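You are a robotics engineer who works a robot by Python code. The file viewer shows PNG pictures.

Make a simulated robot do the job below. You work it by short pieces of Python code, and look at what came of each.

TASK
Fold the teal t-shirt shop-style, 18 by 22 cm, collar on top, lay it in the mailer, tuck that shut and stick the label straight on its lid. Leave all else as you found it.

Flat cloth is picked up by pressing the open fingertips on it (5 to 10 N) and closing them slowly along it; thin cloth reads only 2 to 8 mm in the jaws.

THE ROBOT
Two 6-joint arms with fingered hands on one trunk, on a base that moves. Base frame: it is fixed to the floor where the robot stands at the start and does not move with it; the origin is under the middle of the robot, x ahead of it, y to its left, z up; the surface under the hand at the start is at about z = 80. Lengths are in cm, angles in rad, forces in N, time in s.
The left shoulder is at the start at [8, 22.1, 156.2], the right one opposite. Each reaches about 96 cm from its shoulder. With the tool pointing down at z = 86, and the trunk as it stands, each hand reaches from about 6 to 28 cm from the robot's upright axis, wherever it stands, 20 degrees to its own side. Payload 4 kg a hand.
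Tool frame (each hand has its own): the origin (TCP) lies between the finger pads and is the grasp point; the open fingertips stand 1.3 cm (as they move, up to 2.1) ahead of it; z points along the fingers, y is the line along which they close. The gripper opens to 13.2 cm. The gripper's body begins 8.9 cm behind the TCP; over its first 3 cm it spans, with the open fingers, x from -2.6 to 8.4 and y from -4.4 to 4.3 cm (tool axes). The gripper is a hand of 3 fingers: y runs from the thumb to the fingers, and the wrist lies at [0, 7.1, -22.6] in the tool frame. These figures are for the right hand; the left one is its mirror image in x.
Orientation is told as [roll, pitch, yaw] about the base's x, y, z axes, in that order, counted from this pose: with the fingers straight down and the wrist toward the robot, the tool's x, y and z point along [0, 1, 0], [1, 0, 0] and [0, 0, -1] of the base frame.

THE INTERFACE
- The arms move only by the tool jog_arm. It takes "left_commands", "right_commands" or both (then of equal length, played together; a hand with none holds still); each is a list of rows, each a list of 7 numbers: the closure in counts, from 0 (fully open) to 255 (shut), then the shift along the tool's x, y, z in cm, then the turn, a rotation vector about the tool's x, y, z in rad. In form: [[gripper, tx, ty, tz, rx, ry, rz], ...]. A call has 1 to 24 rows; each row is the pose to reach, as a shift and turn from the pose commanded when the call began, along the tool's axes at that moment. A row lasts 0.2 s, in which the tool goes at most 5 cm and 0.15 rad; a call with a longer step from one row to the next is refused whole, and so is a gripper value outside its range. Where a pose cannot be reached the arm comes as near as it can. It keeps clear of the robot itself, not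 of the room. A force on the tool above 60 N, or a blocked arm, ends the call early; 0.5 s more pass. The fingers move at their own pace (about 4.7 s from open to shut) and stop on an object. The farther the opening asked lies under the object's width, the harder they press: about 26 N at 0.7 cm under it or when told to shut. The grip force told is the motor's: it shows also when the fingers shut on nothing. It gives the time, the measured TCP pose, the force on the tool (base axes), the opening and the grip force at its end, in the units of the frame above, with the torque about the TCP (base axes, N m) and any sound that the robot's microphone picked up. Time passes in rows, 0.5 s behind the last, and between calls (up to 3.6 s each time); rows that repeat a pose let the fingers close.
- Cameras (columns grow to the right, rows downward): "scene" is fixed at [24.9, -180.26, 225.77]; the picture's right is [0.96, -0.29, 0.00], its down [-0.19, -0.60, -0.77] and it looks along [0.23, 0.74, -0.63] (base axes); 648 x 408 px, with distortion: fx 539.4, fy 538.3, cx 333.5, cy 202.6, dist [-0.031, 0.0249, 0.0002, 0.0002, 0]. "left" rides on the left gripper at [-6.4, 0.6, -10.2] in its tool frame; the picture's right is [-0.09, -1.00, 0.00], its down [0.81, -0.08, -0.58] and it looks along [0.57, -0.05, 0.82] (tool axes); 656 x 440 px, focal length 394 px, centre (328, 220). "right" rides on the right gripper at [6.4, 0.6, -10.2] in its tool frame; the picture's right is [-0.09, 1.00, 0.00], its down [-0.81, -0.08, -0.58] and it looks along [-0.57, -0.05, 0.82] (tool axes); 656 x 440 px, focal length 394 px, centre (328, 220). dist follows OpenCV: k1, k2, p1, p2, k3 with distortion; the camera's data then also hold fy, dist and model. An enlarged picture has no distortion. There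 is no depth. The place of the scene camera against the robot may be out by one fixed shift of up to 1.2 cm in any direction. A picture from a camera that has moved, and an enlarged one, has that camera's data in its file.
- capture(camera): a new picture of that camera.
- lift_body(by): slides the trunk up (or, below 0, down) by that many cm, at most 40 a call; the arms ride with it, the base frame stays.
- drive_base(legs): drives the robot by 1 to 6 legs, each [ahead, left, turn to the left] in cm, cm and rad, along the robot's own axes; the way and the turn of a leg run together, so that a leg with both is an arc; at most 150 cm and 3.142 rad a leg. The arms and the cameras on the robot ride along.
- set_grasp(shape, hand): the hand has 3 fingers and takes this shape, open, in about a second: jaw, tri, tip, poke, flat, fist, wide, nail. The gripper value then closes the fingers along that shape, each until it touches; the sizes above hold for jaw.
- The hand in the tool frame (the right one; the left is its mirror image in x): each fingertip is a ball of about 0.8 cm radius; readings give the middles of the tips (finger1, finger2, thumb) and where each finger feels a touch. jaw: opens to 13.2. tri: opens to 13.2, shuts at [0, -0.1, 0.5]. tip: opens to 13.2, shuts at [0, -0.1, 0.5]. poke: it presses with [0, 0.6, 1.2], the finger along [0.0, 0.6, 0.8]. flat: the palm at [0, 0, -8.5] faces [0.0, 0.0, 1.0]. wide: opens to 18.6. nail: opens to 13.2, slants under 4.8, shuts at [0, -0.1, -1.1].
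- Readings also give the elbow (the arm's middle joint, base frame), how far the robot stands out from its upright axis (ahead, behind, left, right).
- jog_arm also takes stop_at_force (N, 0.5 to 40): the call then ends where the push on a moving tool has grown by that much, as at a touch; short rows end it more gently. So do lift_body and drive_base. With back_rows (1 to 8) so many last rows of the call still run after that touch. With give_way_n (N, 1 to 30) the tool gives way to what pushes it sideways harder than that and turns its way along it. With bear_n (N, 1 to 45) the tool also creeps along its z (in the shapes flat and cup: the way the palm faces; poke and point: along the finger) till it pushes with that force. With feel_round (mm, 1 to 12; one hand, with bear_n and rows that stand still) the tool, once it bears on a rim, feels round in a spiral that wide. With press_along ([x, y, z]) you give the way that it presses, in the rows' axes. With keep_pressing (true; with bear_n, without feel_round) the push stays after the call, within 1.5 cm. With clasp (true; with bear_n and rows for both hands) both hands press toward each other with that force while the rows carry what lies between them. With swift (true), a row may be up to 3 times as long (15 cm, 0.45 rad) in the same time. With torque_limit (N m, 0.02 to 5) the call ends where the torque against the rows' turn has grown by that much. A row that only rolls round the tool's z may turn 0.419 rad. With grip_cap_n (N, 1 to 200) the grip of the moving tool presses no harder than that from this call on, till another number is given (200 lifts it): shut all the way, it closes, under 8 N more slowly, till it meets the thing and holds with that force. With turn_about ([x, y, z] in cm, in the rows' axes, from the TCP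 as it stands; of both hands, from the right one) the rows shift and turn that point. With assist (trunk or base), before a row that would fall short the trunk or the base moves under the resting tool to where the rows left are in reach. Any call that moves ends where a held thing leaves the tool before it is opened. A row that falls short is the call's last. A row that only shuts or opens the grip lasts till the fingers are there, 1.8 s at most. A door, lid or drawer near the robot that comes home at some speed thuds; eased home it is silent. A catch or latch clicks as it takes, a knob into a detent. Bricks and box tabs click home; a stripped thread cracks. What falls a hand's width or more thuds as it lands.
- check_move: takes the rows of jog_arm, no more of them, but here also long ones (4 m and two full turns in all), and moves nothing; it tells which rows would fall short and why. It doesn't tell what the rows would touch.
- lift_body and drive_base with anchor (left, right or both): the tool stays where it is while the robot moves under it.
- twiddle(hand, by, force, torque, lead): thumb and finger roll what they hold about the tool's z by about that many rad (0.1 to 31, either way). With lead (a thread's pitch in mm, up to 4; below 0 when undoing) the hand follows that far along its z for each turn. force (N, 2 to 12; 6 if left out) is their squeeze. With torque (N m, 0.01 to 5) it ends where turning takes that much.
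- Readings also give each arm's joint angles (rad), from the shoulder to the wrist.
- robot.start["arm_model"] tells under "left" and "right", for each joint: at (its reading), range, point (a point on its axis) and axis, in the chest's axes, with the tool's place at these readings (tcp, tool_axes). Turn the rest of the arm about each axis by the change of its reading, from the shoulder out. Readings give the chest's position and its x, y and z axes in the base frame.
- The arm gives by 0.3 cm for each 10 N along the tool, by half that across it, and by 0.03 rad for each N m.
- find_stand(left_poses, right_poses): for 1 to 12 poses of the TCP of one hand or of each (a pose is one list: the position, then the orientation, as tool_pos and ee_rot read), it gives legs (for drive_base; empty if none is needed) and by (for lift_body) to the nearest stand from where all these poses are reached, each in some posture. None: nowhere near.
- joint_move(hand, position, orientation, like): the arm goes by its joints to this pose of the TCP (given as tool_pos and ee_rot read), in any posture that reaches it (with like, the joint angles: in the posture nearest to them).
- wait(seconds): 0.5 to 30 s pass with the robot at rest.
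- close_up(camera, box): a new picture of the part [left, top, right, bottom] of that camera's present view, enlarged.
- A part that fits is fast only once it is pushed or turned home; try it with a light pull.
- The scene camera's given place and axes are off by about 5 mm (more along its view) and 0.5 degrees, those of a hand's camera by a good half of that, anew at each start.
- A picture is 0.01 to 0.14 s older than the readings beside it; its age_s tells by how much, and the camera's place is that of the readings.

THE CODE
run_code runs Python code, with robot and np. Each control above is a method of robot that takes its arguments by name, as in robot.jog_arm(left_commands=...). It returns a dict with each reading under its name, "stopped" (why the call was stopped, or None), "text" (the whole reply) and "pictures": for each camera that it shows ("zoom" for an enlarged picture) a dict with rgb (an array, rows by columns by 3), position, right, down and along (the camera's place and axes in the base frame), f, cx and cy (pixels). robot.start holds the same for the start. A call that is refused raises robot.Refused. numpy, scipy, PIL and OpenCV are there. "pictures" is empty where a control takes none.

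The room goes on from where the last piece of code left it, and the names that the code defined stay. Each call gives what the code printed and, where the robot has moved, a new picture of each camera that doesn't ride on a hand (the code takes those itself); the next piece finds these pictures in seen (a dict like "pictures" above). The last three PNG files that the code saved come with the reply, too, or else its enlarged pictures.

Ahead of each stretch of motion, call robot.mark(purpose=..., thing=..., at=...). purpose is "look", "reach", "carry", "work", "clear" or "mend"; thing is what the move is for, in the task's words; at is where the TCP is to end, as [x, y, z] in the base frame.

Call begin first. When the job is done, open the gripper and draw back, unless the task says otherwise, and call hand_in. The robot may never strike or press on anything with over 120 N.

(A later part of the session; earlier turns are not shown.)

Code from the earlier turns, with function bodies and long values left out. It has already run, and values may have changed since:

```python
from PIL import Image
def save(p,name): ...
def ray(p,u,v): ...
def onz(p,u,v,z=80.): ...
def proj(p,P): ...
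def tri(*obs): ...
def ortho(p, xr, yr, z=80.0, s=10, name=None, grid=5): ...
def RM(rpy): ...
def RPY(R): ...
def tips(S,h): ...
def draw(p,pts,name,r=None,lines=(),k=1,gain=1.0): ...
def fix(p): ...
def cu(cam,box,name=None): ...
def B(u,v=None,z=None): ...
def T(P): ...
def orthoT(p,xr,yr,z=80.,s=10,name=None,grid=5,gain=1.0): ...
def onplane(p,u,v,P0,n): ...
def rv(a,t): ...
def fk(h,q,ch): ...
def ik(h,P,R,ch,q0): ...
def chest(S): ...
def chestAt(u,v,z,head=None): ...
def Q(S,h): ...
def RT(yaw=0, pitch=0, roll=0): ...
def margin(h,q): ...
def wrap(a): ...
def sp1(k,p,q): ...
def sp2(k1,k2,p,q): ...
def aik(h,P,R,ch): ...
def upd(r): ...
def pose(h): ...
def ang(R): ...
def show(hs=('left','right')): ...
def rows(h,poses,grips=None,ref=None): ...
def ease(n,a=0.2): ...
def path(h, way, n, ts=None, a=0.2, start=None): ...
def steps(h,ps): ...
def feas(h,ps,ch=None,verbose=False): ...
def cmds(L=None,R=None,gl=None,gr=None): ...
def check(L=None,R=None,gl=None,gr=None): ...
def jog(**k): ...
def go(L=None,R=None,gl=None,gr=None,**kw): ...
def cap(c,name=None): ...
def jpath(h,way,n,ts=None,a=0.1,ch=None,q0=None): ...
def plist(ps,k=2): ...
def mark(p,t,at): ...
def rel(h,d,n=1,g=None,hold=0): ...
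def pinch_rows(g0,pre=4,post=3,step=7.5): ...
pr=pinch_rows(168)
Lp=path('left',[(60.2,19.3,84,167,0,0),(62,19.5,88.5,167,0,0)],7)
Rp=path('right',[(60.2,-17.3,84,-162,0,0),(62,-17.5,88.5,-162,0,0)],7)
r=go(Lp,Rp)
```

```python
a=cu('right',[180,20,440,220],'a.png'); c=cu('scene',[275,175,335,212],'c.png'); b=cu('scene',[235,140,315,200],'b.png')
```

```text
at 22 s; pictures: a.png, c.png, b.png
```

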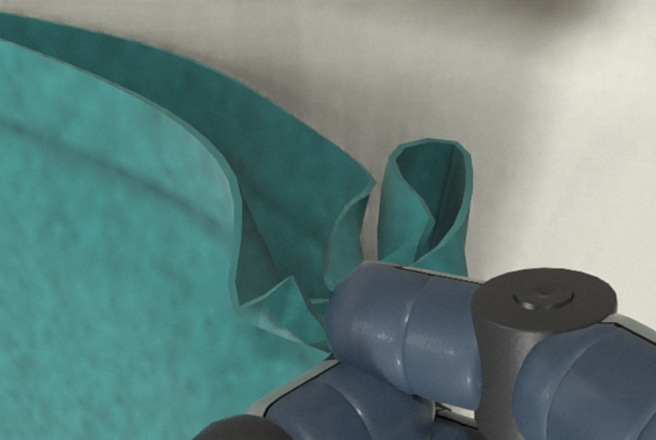

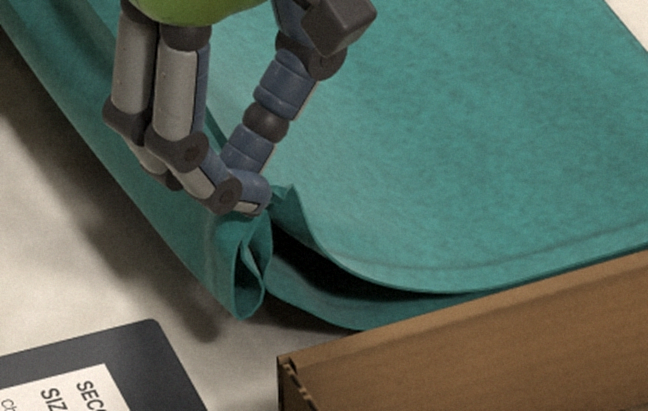

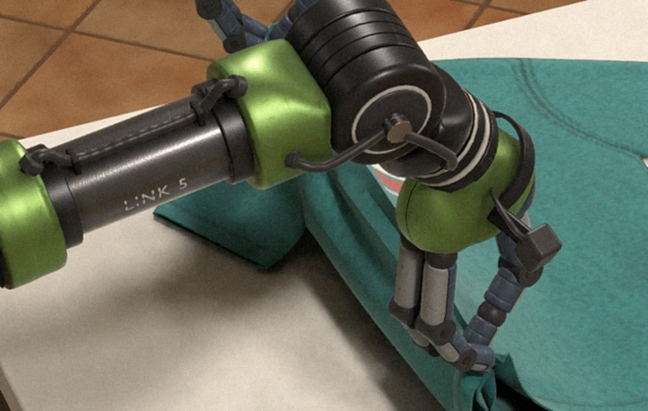

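```python
Lp=path('left',[(66,19.7,95,167,3,0),(70,19.8,100,167,6,0)],9); Rp=path('right',[(66,-17.7,95,-162,3,0),(70,-17.8,100,-162,6,0)],9)
print(feas('left',Lp).min(),feas('right',Rp).min())
r=go(Lp,Rp); show()
L4=cap('left','a.png'); R4=cap('right','b.png'); z=cu('scene',[228,125,365,225],'c.png')
```

```text
0.10007253097880664 0.1515785275253041
t 24.3 stopped None chest [  0.47   0.01 145.2 ]
left [ 69.95  19.8  100.  ] [167.3   6.1   0. ] w 0.95 g 25.8 F [ 0.32 -1.35 -1.2 ] q [ 0.14  0.36  1.63  0.16 -1.2   2.9 ]
right [ 70.05 -17.87 100.05] [-162.2    6.     0.1] w 0.24 g 25.7 F [0.21 1.59 0.2 ] q [-0.18  0.53  1.37  0.18 -1.11  2.86]
at 25 s; pictures: scene, a.png, b.png, c.png
```

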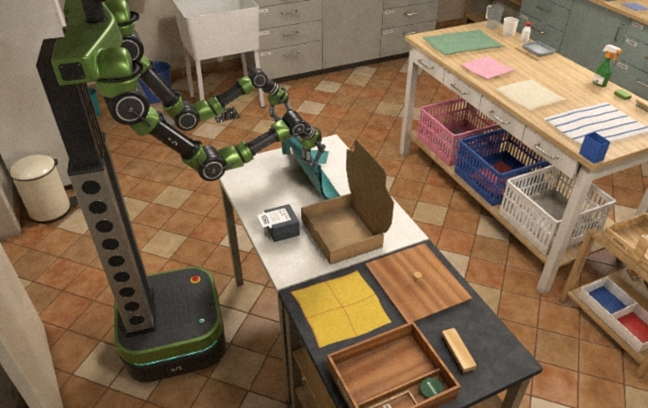

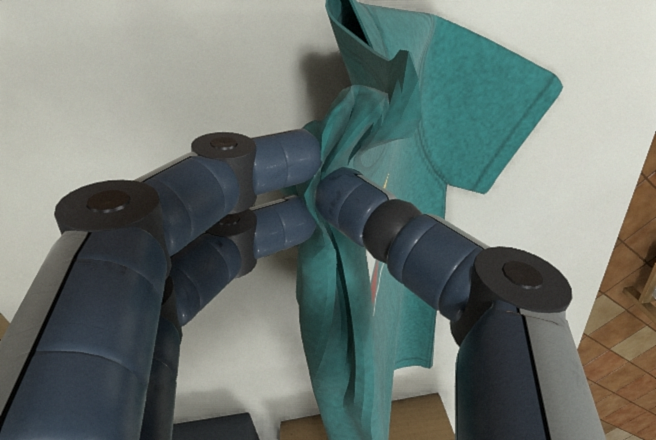

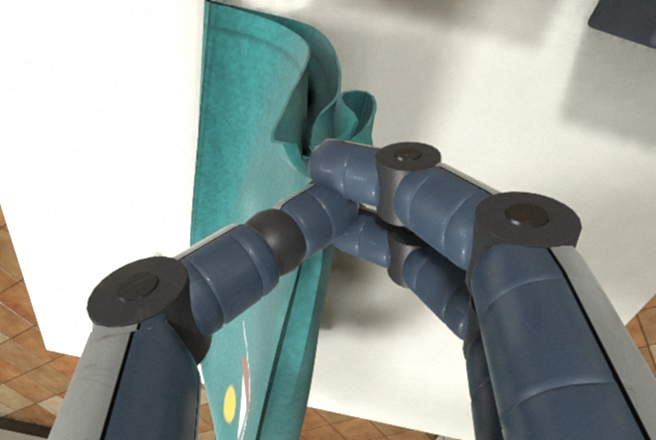

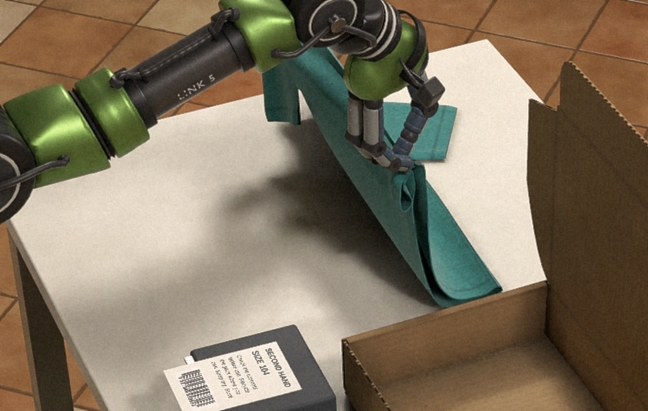

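```python
mark('work','teal t-shirt, fold the near side under',(51.5,19.8,82.5))
wy=[(64,94.2,12),(57.5,87.2,18),(51.5,82.5,22)]
Lp=path('left',[(u,19.8,z,167,p,0) for u,z,p in wy],18); Rp=path('right',[(u,-17.7,z,-162,p,0) for u,z,p in wy],18)
print(feas('left',Lp).min(),feas('right',Rp).min())
r=go(Lp,Rp); show()
L5=cap('left','a.png'); R5=cap('right','b.png'); z=cu('scene',[228,135,365,230],'c.png')
```

```text
0.09620529033288605 0.1527171120667301
t 28.8 stopped None chest [  0.18  -0.   145.2 ]
left [51.56 19.81 82.46] [166.8  21.9  -0.1] w 0.95 g 25.9 F [ 0.09 -0.82 -0.1 ] q [ 0.16 -0.31  1.77  0.41 -0.43  2.57]
right [ 51.51 -17.59  82.44] [-162.1   22.     0.1] w 0.24 g 25.7 F [0.89 1.39 0.9 ] q [-0.23 -0.15  1.64  0.27 -0.43  2.7 ]
at 29 s; pictures: scene, a.png, b.png, c.png
```

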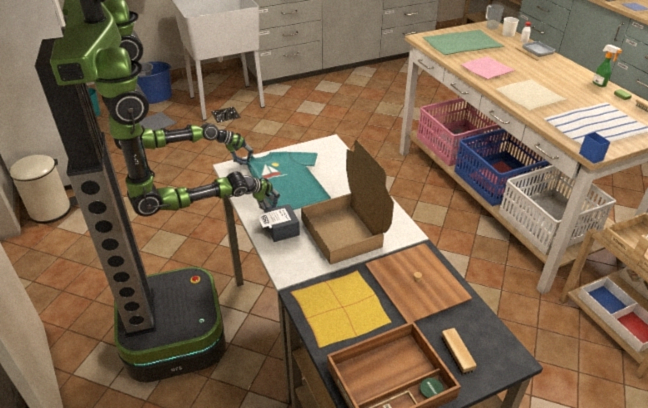

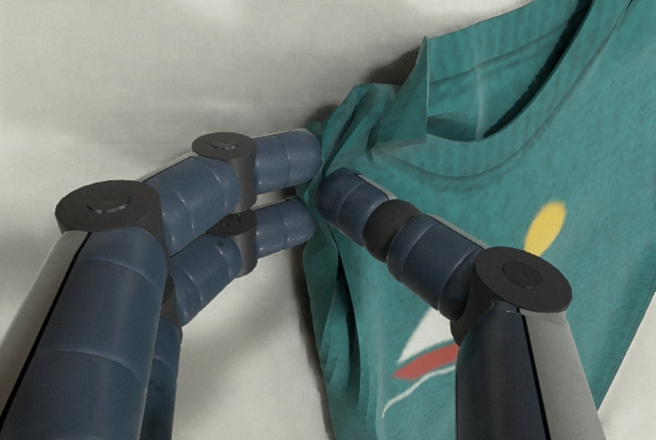

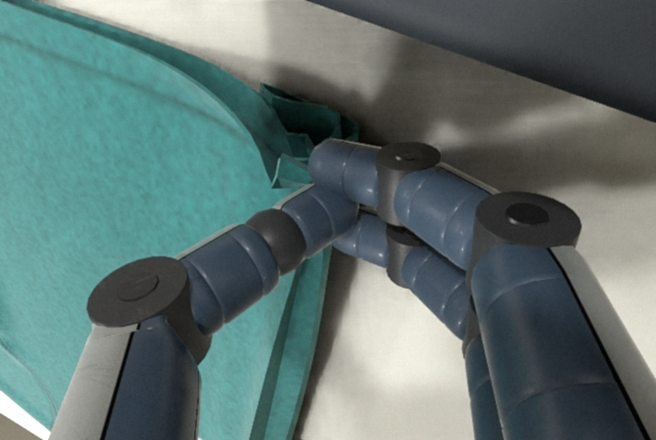

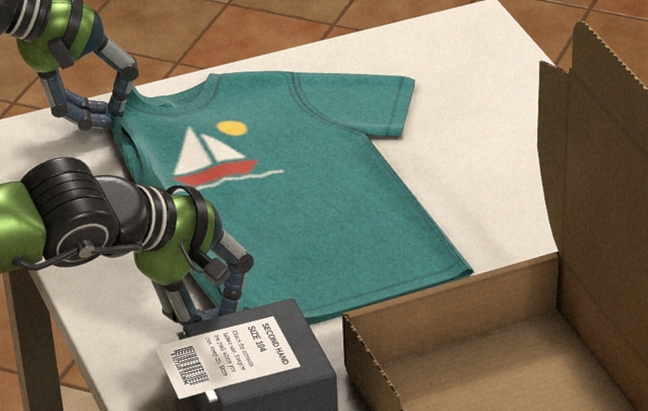

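```python
mark('clear','teal t-shirt, near fold',(53,19.8,87))
wy=[(51.3,82.6,22),(51.2,83.2,21),(53,87.5,14),(61,92,5),(67.5,92.5,0)]; ts=[0.18,0.32,0.52,0.78,1]
Lp=path('left',[(u,19.8,z,167,p,0) for u,z,p in wy],18,ts=ts,a=0.1); Rp=path('right',[(u,-17.5,z,-162,p,0) for u,z,p in wy],18,ts=ts,a=0.1)
print(feas('left',Lp).min(),feas('right',Rp).min(),steps('left',Lp))
r=go(Lp,Rp,168,168); show()
L6=cap('left'); R6=cap('right'); z=cu('scene',[228,135,365,230],'c.png')
orthoT(L6,(42,90),(-26,30),z=80.5,s=12,name='a.png'); orthoT(R6,(42,90),(-26,30),z=80.5,s=12,name='b.png')
def side(names,out):
    ims=[Image.open(n) if isinstance(n,str) else Image.fromarray(np.asarray(n).astype(np.uint8)) for n in names]
    o=Image.new('RGB',(sum(i.width for i in ims),max(i.height for i in ims))); x=0
    for i in ims: o.paste(i,(x,0)); x+=i.width
    o.save(out)
side([orthoT(p,(42,90),(-26,30),z=80.5,s=11) for p in (L6,R6,z)],'a.png'); side([L6['rgb'],R6['rgb']],'b.png'); save(z,'c.png')
```

```text
0.11347919009191987 0.152050917834071 (np.float64(2.4129837908812797), 0.04368465562555831)
t 33.0 stopped None chest [  0.47   0.01 145.2 ]
left [67.44 19.88 92.61] [167.1   0.2   0.2] w 4.61 g 0.1 F [-0.26  0.34 -1.  ] q [ 0.14  0.31  1.5   0.16 -1.13  2.89]
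right [ 67.47 -17.57  92.49] [-162.    -0.1   -0.3] w 4.47 g 0.1 F [-0.66 -0.42 -0.4 ] q [-0.19  0.49  1.23  0.18 -1.04  2.85]
at 33 s; pictures: scene, a.png, b.png, c.png
```

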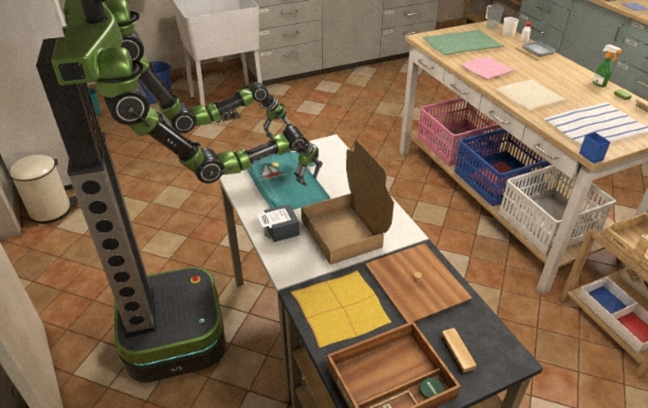

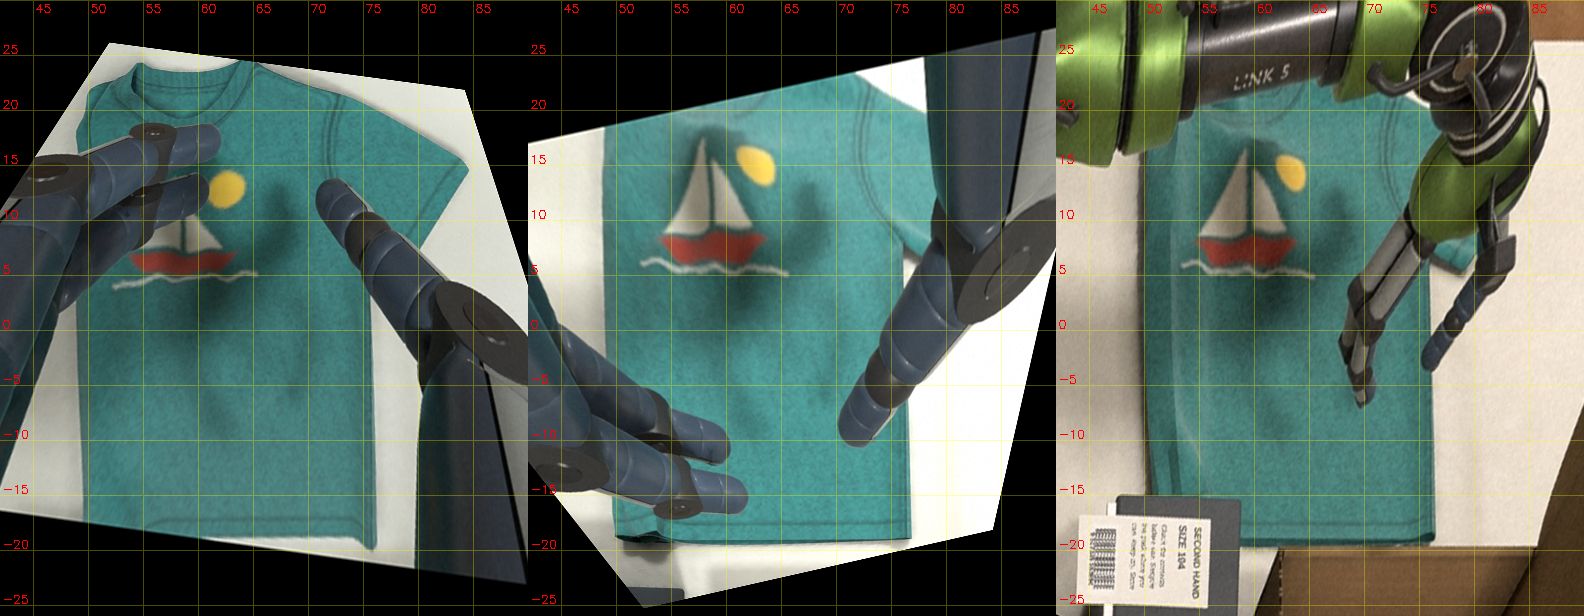

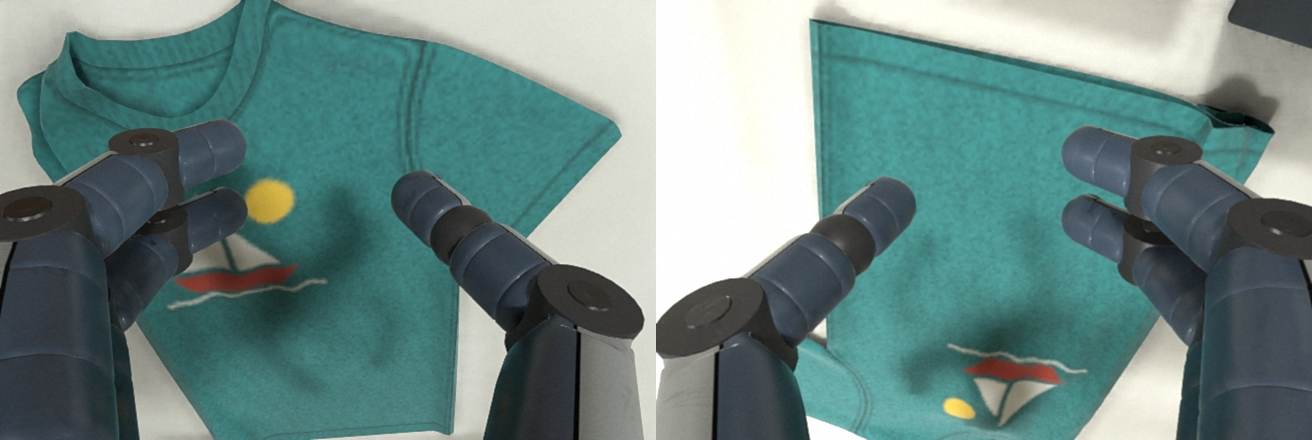

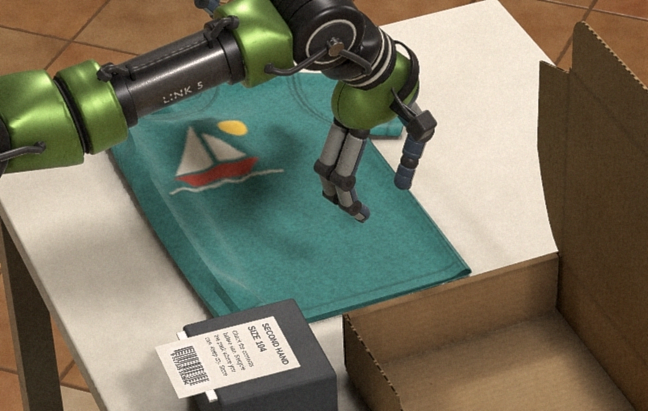

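```python
mark('reach','teal t-shirt, far fold line',(66.8,17.9,81.4))
Lp=path('left',[(66.8,17.9,82.7,168,0,0)],7); Rp=path('right',[(67.2,-16.0,82.7,-163,0,0)],7)
print(feas('left',Lp).min(),feas('right',Rp).min())
r=go(Lp,Rp,175,168); show()
r=jog(left_commands=rel('left',(0,0,-1.6),6),right_commands=rel('right',(0,0,-1.6),6),stop_at_force=4); show()
L7=cap('left'); R7=cap('right'); side([L7['rgb'],R7['rgb']],'b.png')
```

```text
0.09590019446374498 0.16184841083915735
t 35.0 stopped None chest [  0.45   0.01 145.2 ]
left [66.81 17.85 82.67] [168.1   0.    0.1] w 4.15 g 0.0 F [ 0.29  0.67 -0.5 ] q [ 0.1   0.3   1.23  0.15 -0.84  2.91]
right [ 67.3  -15.9   82.72] [-163.     0.4    0. ] w 4.47 g 0.1 F [-0.65 -0.32 -0.1 ] q [-0.22  0.53  0.88  0.2  -0.72  2.83]
t 36.9 stopped stopped in row 6 (left hand): the force on the tool changed by as much as was asked; the commanded pose now lies on the row's line, as far along as the tool got chest [  0.44   0.01 145.2 ]
left [66.94 17.85 81.6 ] [168.1  -0.1   0.1] w 4.17 g 0.2 F [-0.69 -0.61  1.5 ] q [ 0.1   0.31  1.19  0.15 -0.81  2.9 ]
right [ 67.34 -15.96  81.62] [-163.     0.3   -0. ] w 4.45 g 0.1 F [-0.1   0.01  1.8 ] q [-0.22  0.55  0.82  0.21 -0.68  2.82]
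at 37 s; pictures: scene, b.png
```

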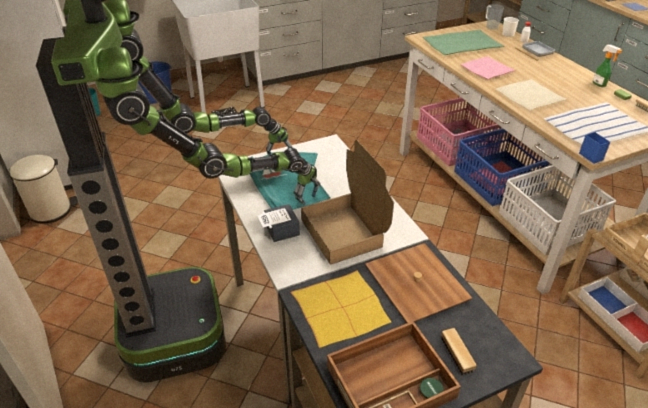

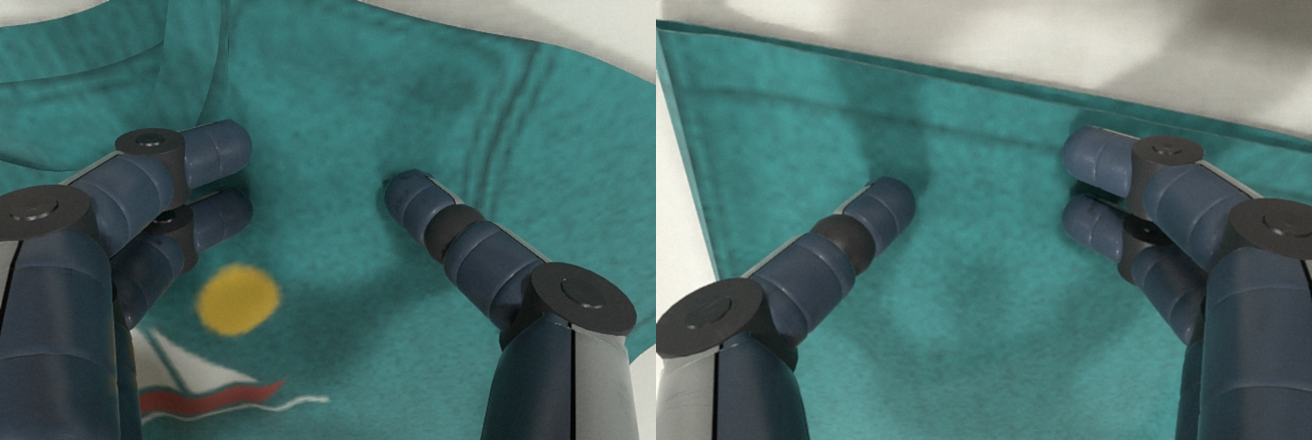

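```python
mark('work','teal t-shirt, fold the far side under',(52,17.9,98))
pl=pinch_rows(175,pre=3,post=2,step=7); pr=pinch_rows(168,pre=3,post=2,step=7.5); print(len(pl),len(pr))
r=jog(left_commands=pl,right_commands=pr,bear_n=7); show()
L7=cap('left'); R7=cap('right'); side([L7['rgb'],R7['rgb']],'a.png')
wy=[(0,84),(-1.3,88),(-4.5,92.8)]
Lp=path('left',[(66.8+d,17.9+0.3*i/2,z,168,0,0) for i,(d,z) in enumerate(wy)],9); Rp=path('right',[(67.2+d,-16.0-0.3*i/2,z,-163,0,0) for i,(d,z) in enumerate(wy)],9)
print(feas('left',Lp).min(),feas('right',Rp).min())
r=go(Lp,Rp); show()
L7=cap('left'); R7=cap('right'); side([L7['rgb'],R7['rgb']],'b.png'); z=cu('scene',[228,125,365,225],'c.png')
```

```text
17 17
t 45.0 stopped None chest [  0.19   0.01 145.21]
left [66.82 17.81 81.31] [168.1   0.1  -0.2] w 0.87 g 25.9 F [-1.08  0.95  7.  ] q [ 0.1   0.31  1.17  0.16 -0.79  2.89]
right [ 67.33 -15.91  81.29] [-163.1    0.2    0.4] w 0.78 g 25.9 F [-1.44  1.3   7.1 ] q [-0.22  0.56  0.78  0.23 -0.66  2.81]
0.04557400209860951 0.09263895695067692
t 47.5 stopped None chest [  0.42   0.   145.2 ]
left [62.35 18.2  92.43] [168.1   0.    0.2] w 0.83 g 26.1 F [-0.53 -0.94 -1.  ] q [ 0.1   0.18  1.68  0.12 -1.17  2.95]
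right [ 62.62 -16.31  92.41] [-163.   -0.   -0.] w 0.77 g 26.3 F [ 0.02  0.91 -0.1 ] q [-0.22  0.35  1.44  0.15 -1.11  2.92]
at 48 s; pictures: scene, a.png, b.png, c.png
```

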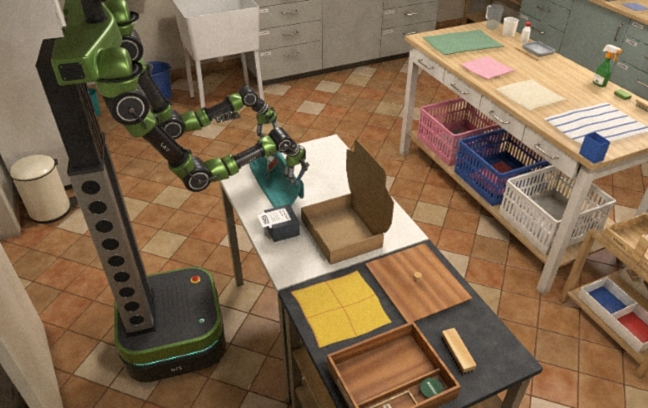

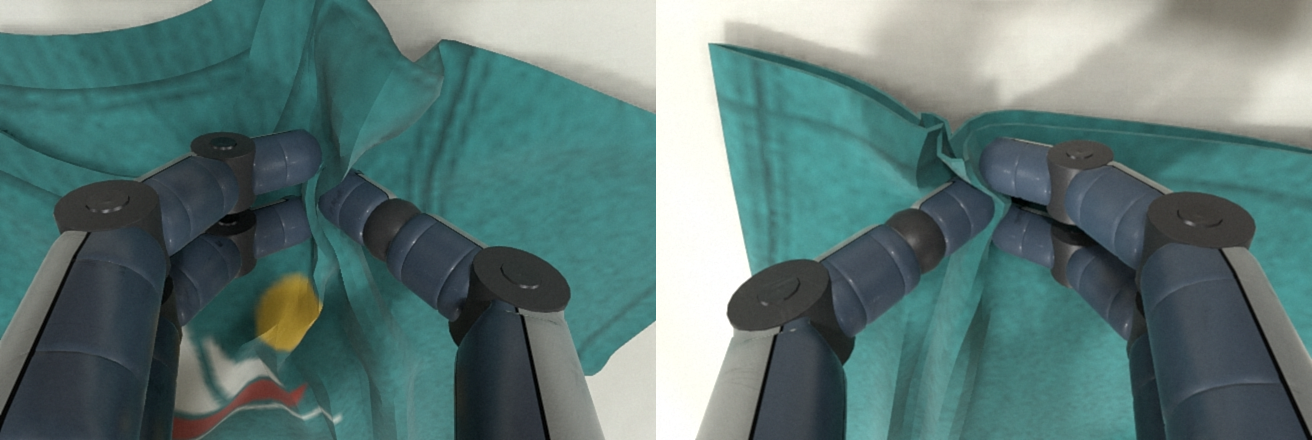

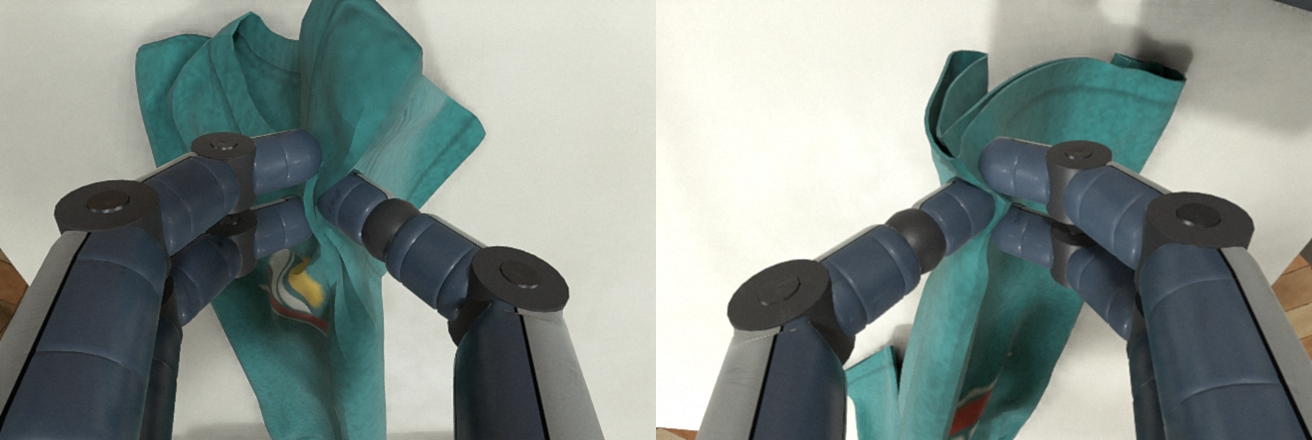

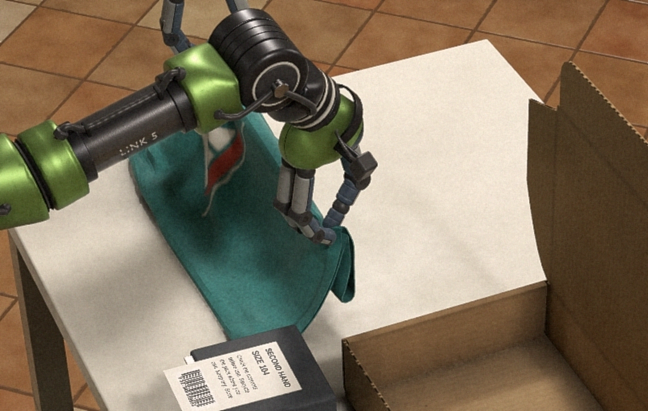

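```python
side([orthoT(p,(42,80),(-26,30),z=80.6,s=11) for p in (L7,R7,z)],'a.png')
b=cu('scene',[240,140,310,205],'b.png'); c=cu('left',[120,0,500,380],'c.png')
```

```text
at 48 s; pictures: a.png, b.png, c.png
```

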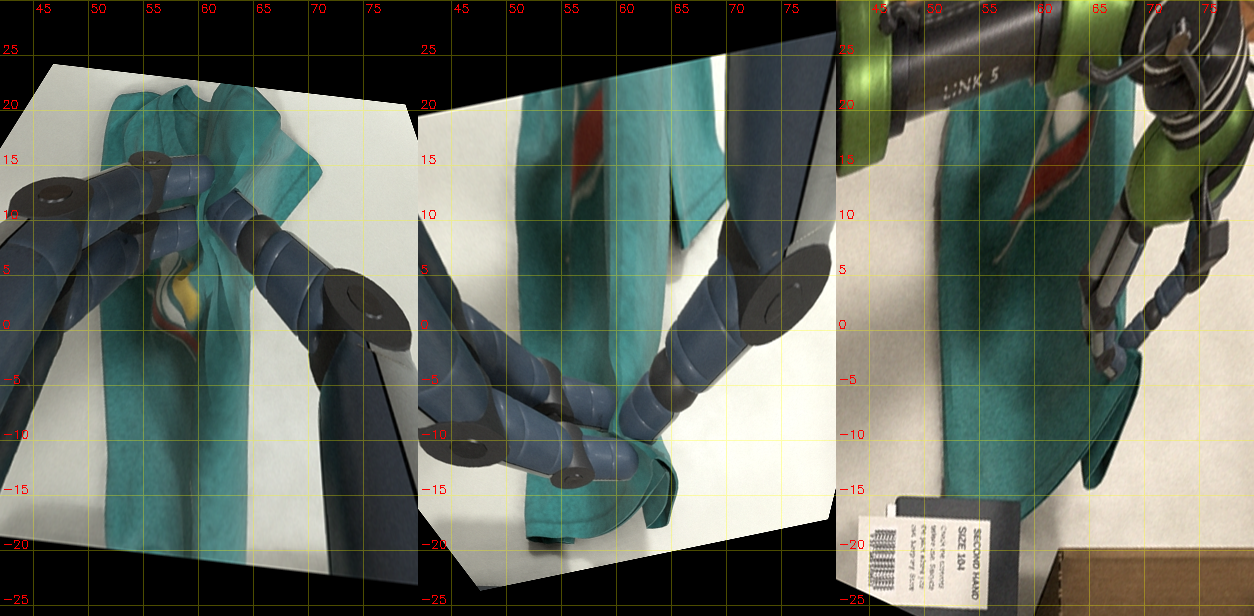

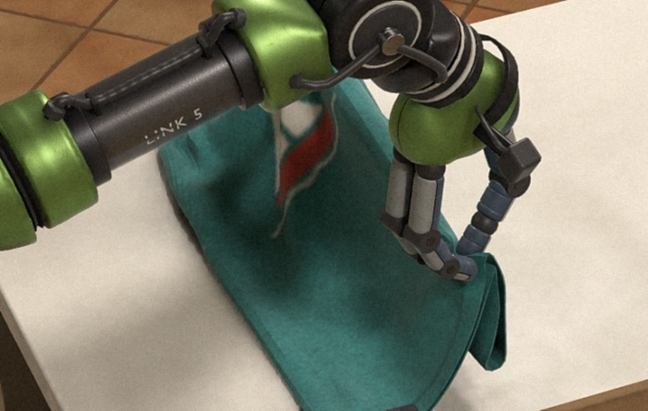

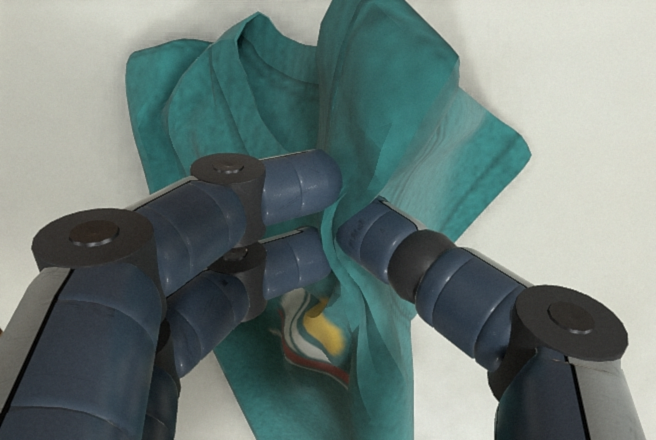

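```python
Lp=path('left',[(58,18.4,96,166,0,0),(53,18.4,98.3,165,0,0)],8); Rp=path('right',[(58.4,-16.4,96,-162,0,0),(53.4,-16.4,98.3,-161,0,0)],8)
print(feas('left',Lp).min(),feas('right',Rp).min())
r=go(Lp,Rp); show()
L8=cap('left'); R8=cap('right'); side([L8['rgb'],R8['rgb']],'b.png'); z=cu('scene',[228,125,338,225],'c.png')
side([orthoT(p,(42,80),(-26,30),z=80.6,s=11) for p in (L8,R8,z)],'a.png')
```

```text
0.04990182103098384 0.07540578901276174
t 50.0 stopped None chest [  0.28   0.   145.2 ]
left [53.01 18.39 98.32] [165.   -0.2   0.1] w 0.83 g 25.9 F [-0.36 -1.16 -0.7 ] q [ 0.12 -0.01  2.09  0.16 -1.4   2.92]
right [ 53.44 -16.4   98.36] [-161.2    0.4    0. ] w 0.77 g 25.9 F [ 0.21  1.59 -0.3 ] q [-0.24  0.15  1.89  0.15 -1.35  2.94]
at 50 s; pictures: scene, b.png, c.png, a.png
```

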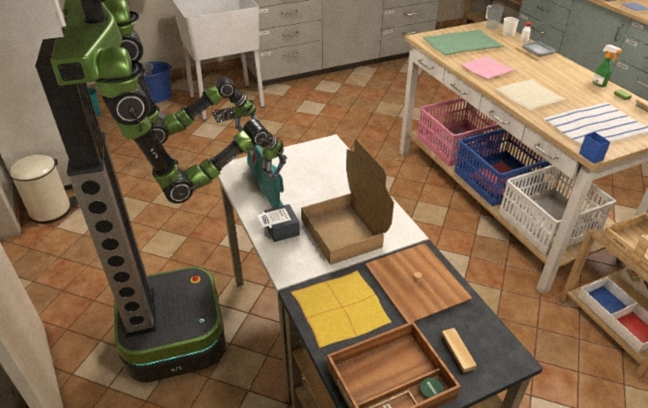

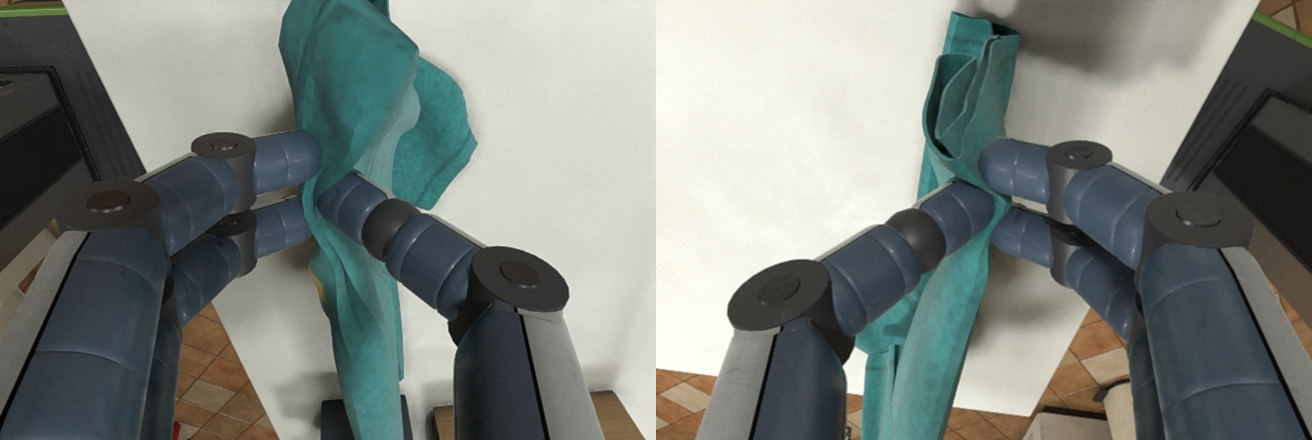

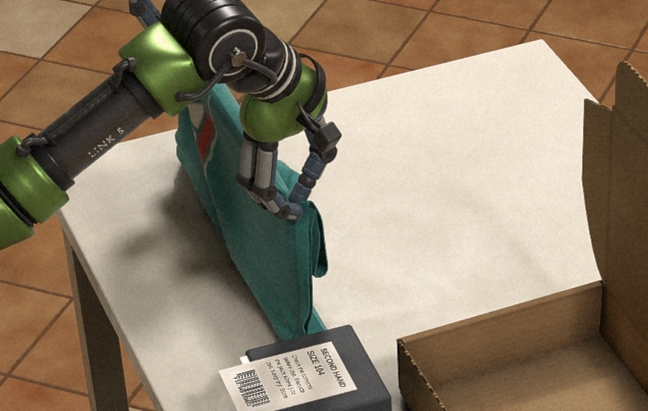

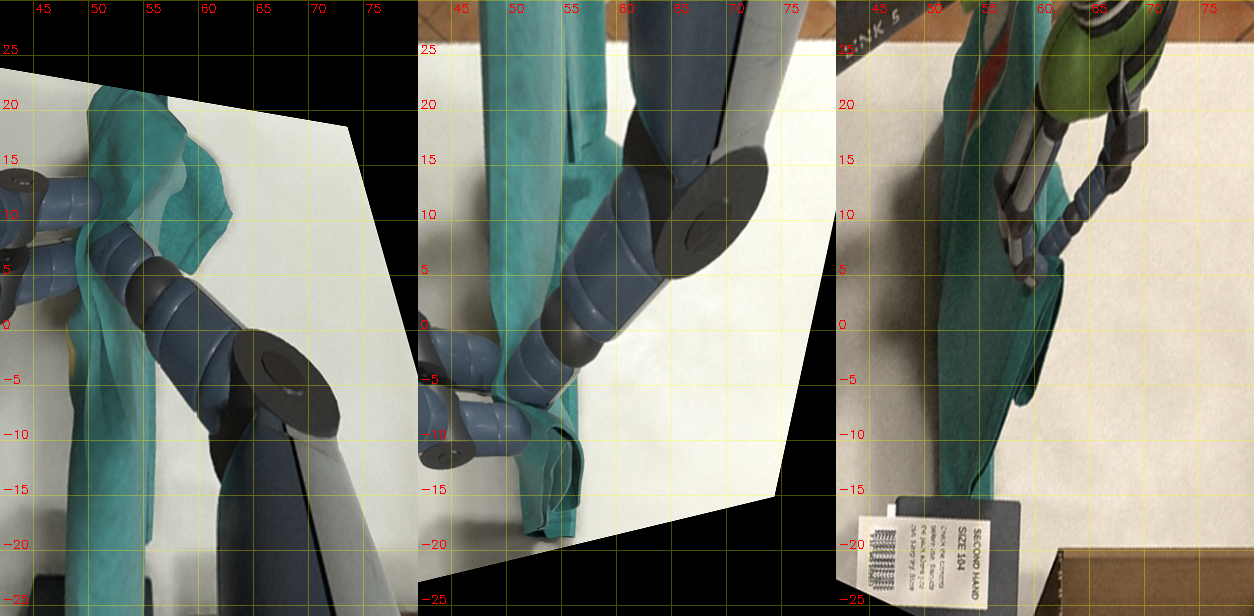

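```python
mark('work','teal t-shirt, fold the far side under',(67.6,18.4,82.5))
wy=[(57.3,95.3,0),(60.8,89.5,-2),(64.2,85.1,-6),(67.5,82.5,-10)]
Lp=path('left',[(u,18.4,z,165,p,0) for u,z,p in wy],20); Rp=path('right',[(u+0.4,-16.4,z,-161,p,0) for u,z,p in wy],20)
print(feas('left',Lp).min(),feas('right',Rp))
c=check(Lp,Rp)
if 'short' not in c['text']:
    r=go(Lp,Rp); show()
    L9=cap('left'); R9=cap('right'); side([L9['rgb'],R9['rgb']],'b.png'); z=cu('scene',[228,135,338,225],'c.png')
    side([orthoT(p,(42,80),(-26,30),z=80.8,s=11) for p in (L9,R9,z)],'a.png')
```

```text
0.07268057230169234 [ 0.07  0.08  0.08  0.09  0.1   0.11  0.11  0.12  0.13  0.14  0.15  0.16
  0.17  0.18  0.2   0.21  0.23  0.25  0.28 -0.01]
every row is in reach
left fingertips at the last pose, as now bent (base frame): [[63.8, 28.4, 82.3], [63.5, 26.1, 82.4], [65.3, 27.0, 82.3]]
right fingertips at the last pose, as now bent (base frame): [[69.3, -8.6, 82.1], [68.1, -6.5, 82.3], [69.9, -6.9, 82.2]]
t 55.2 stopped None chest [  0.49   0.   145.2 ]
left [67.51 18.41 82.51] [164.9  -9.9   0. ] w 0.82 g 25.8 F [-0.85 -1.1  -0.3 ] q [ 0.12  0.45  1.03  0.2  -0.97  2.84]
right [ 67.93 -16.35  82.26] [-160.6  -10.5   -0.1] w 0.77 g 26.1 F [-0.48  0.97 -0.6 ] q [-0.2   0.83  0.35  0.29 -0.69  2.72]
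at 55 s; pictures: scene, b.png, c.png, a.png
```

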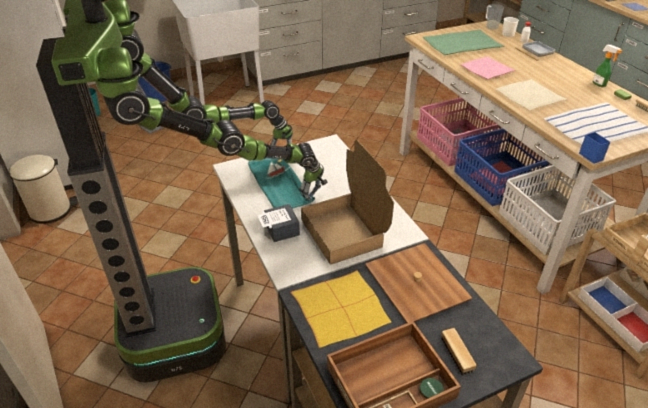

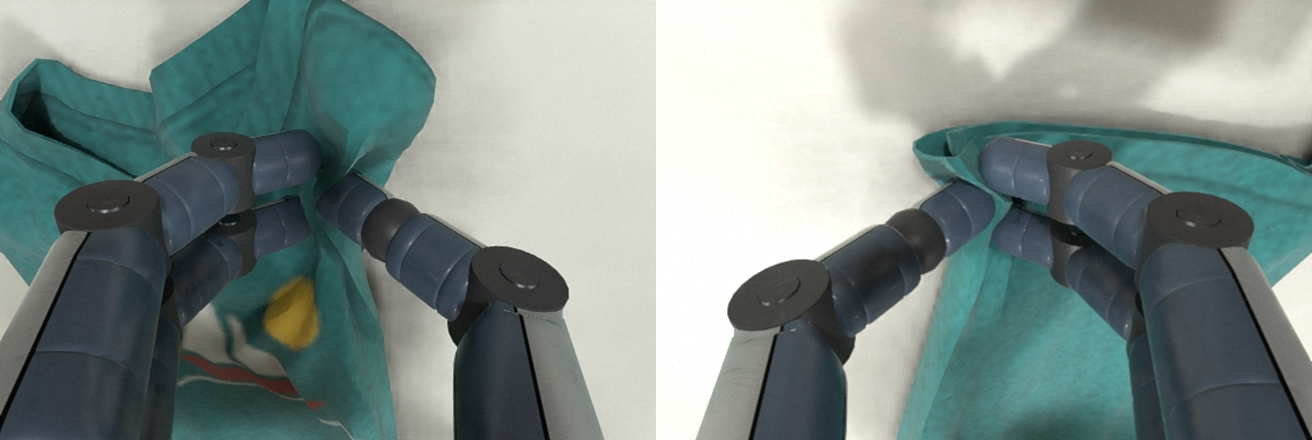

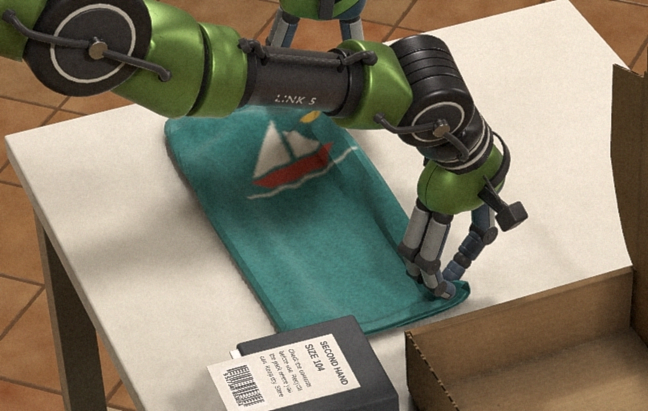

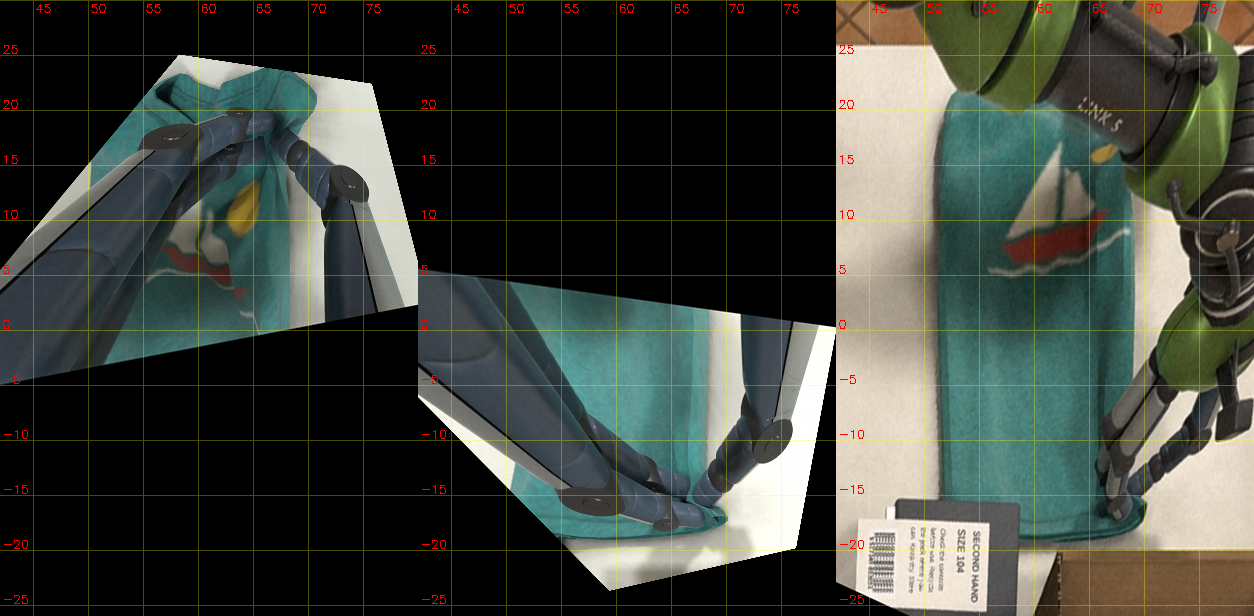

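```python
b=cu('scene',[245,150,315,200],'b.png')
print(T(tri((L9,294,315),(z,310,115))[0]))
print(T(tri((L9,322,407),(z,330,148))[0]),tri((L9,322,407),(z,330,148))[1])
```

```text
[65.43 13.52 82.83]
[65.28  7.13 82.91] [0.04, 0.04]
at 55 s; pictures: b.png
```

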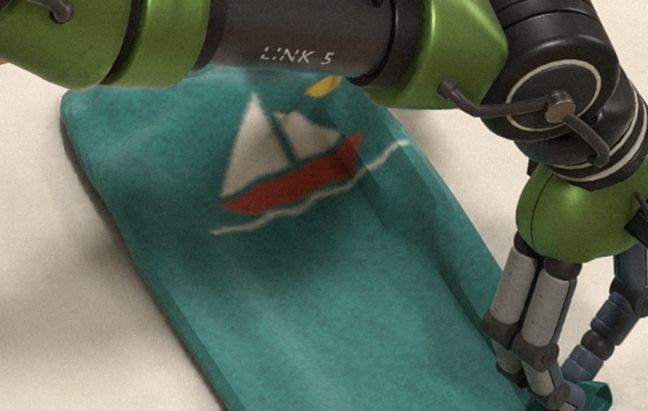

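```python
mark('clear','teal t-shirt, far fold',(66,18.4,94))
wy=[(67.6,82.7,-9),(67.7,83.5,-7),(67.2,88,-2),(65,95,4)]; ts=[0.25,0.42,0.68,1]
Lp=path('left',[(u,18.4,z,165,p,0) for u,z,p in wy],14,ts=ts,a=0.1); Rp=path('right',[(u+0.3,-16.4,z,-161,p,0) for u,z,p in wy],14,ts=ts,a=0.1)
r=go(Lp,Rp,168,168); show()
L10=cap('left'); R10=cap('right'); side([L10['rgb'],R10['rgb']],'b.png'); z=cu('scene',[228,135,338,225],'c.png')
side([orthoT(p,(42,80),(-26,30),z=81,s=11) for p in (L10,R10,z)],'a.png')
```

```text
t 58.5 stopped None chest [  0.38   0.01 145.2 ]
left [65.   18.37 94.99] [164.8   3.8  -0. ] w 4.59 g 0.0 F [-0.99  0.13 -0.2 ] q [ 0.12  0.22  1.68  0.17 -1.16  2.88]
right [ 65.05 -16.39  95.11] [-161.     4.3   -0.2] w 4.66 g 0.0 F [-0.05  1.12 -0.4 ] q [-0.22  0.38  1.45  0.17 -1.09  2.87]
at 59 s; pictures: scene, b.png, c.png, a.png
```

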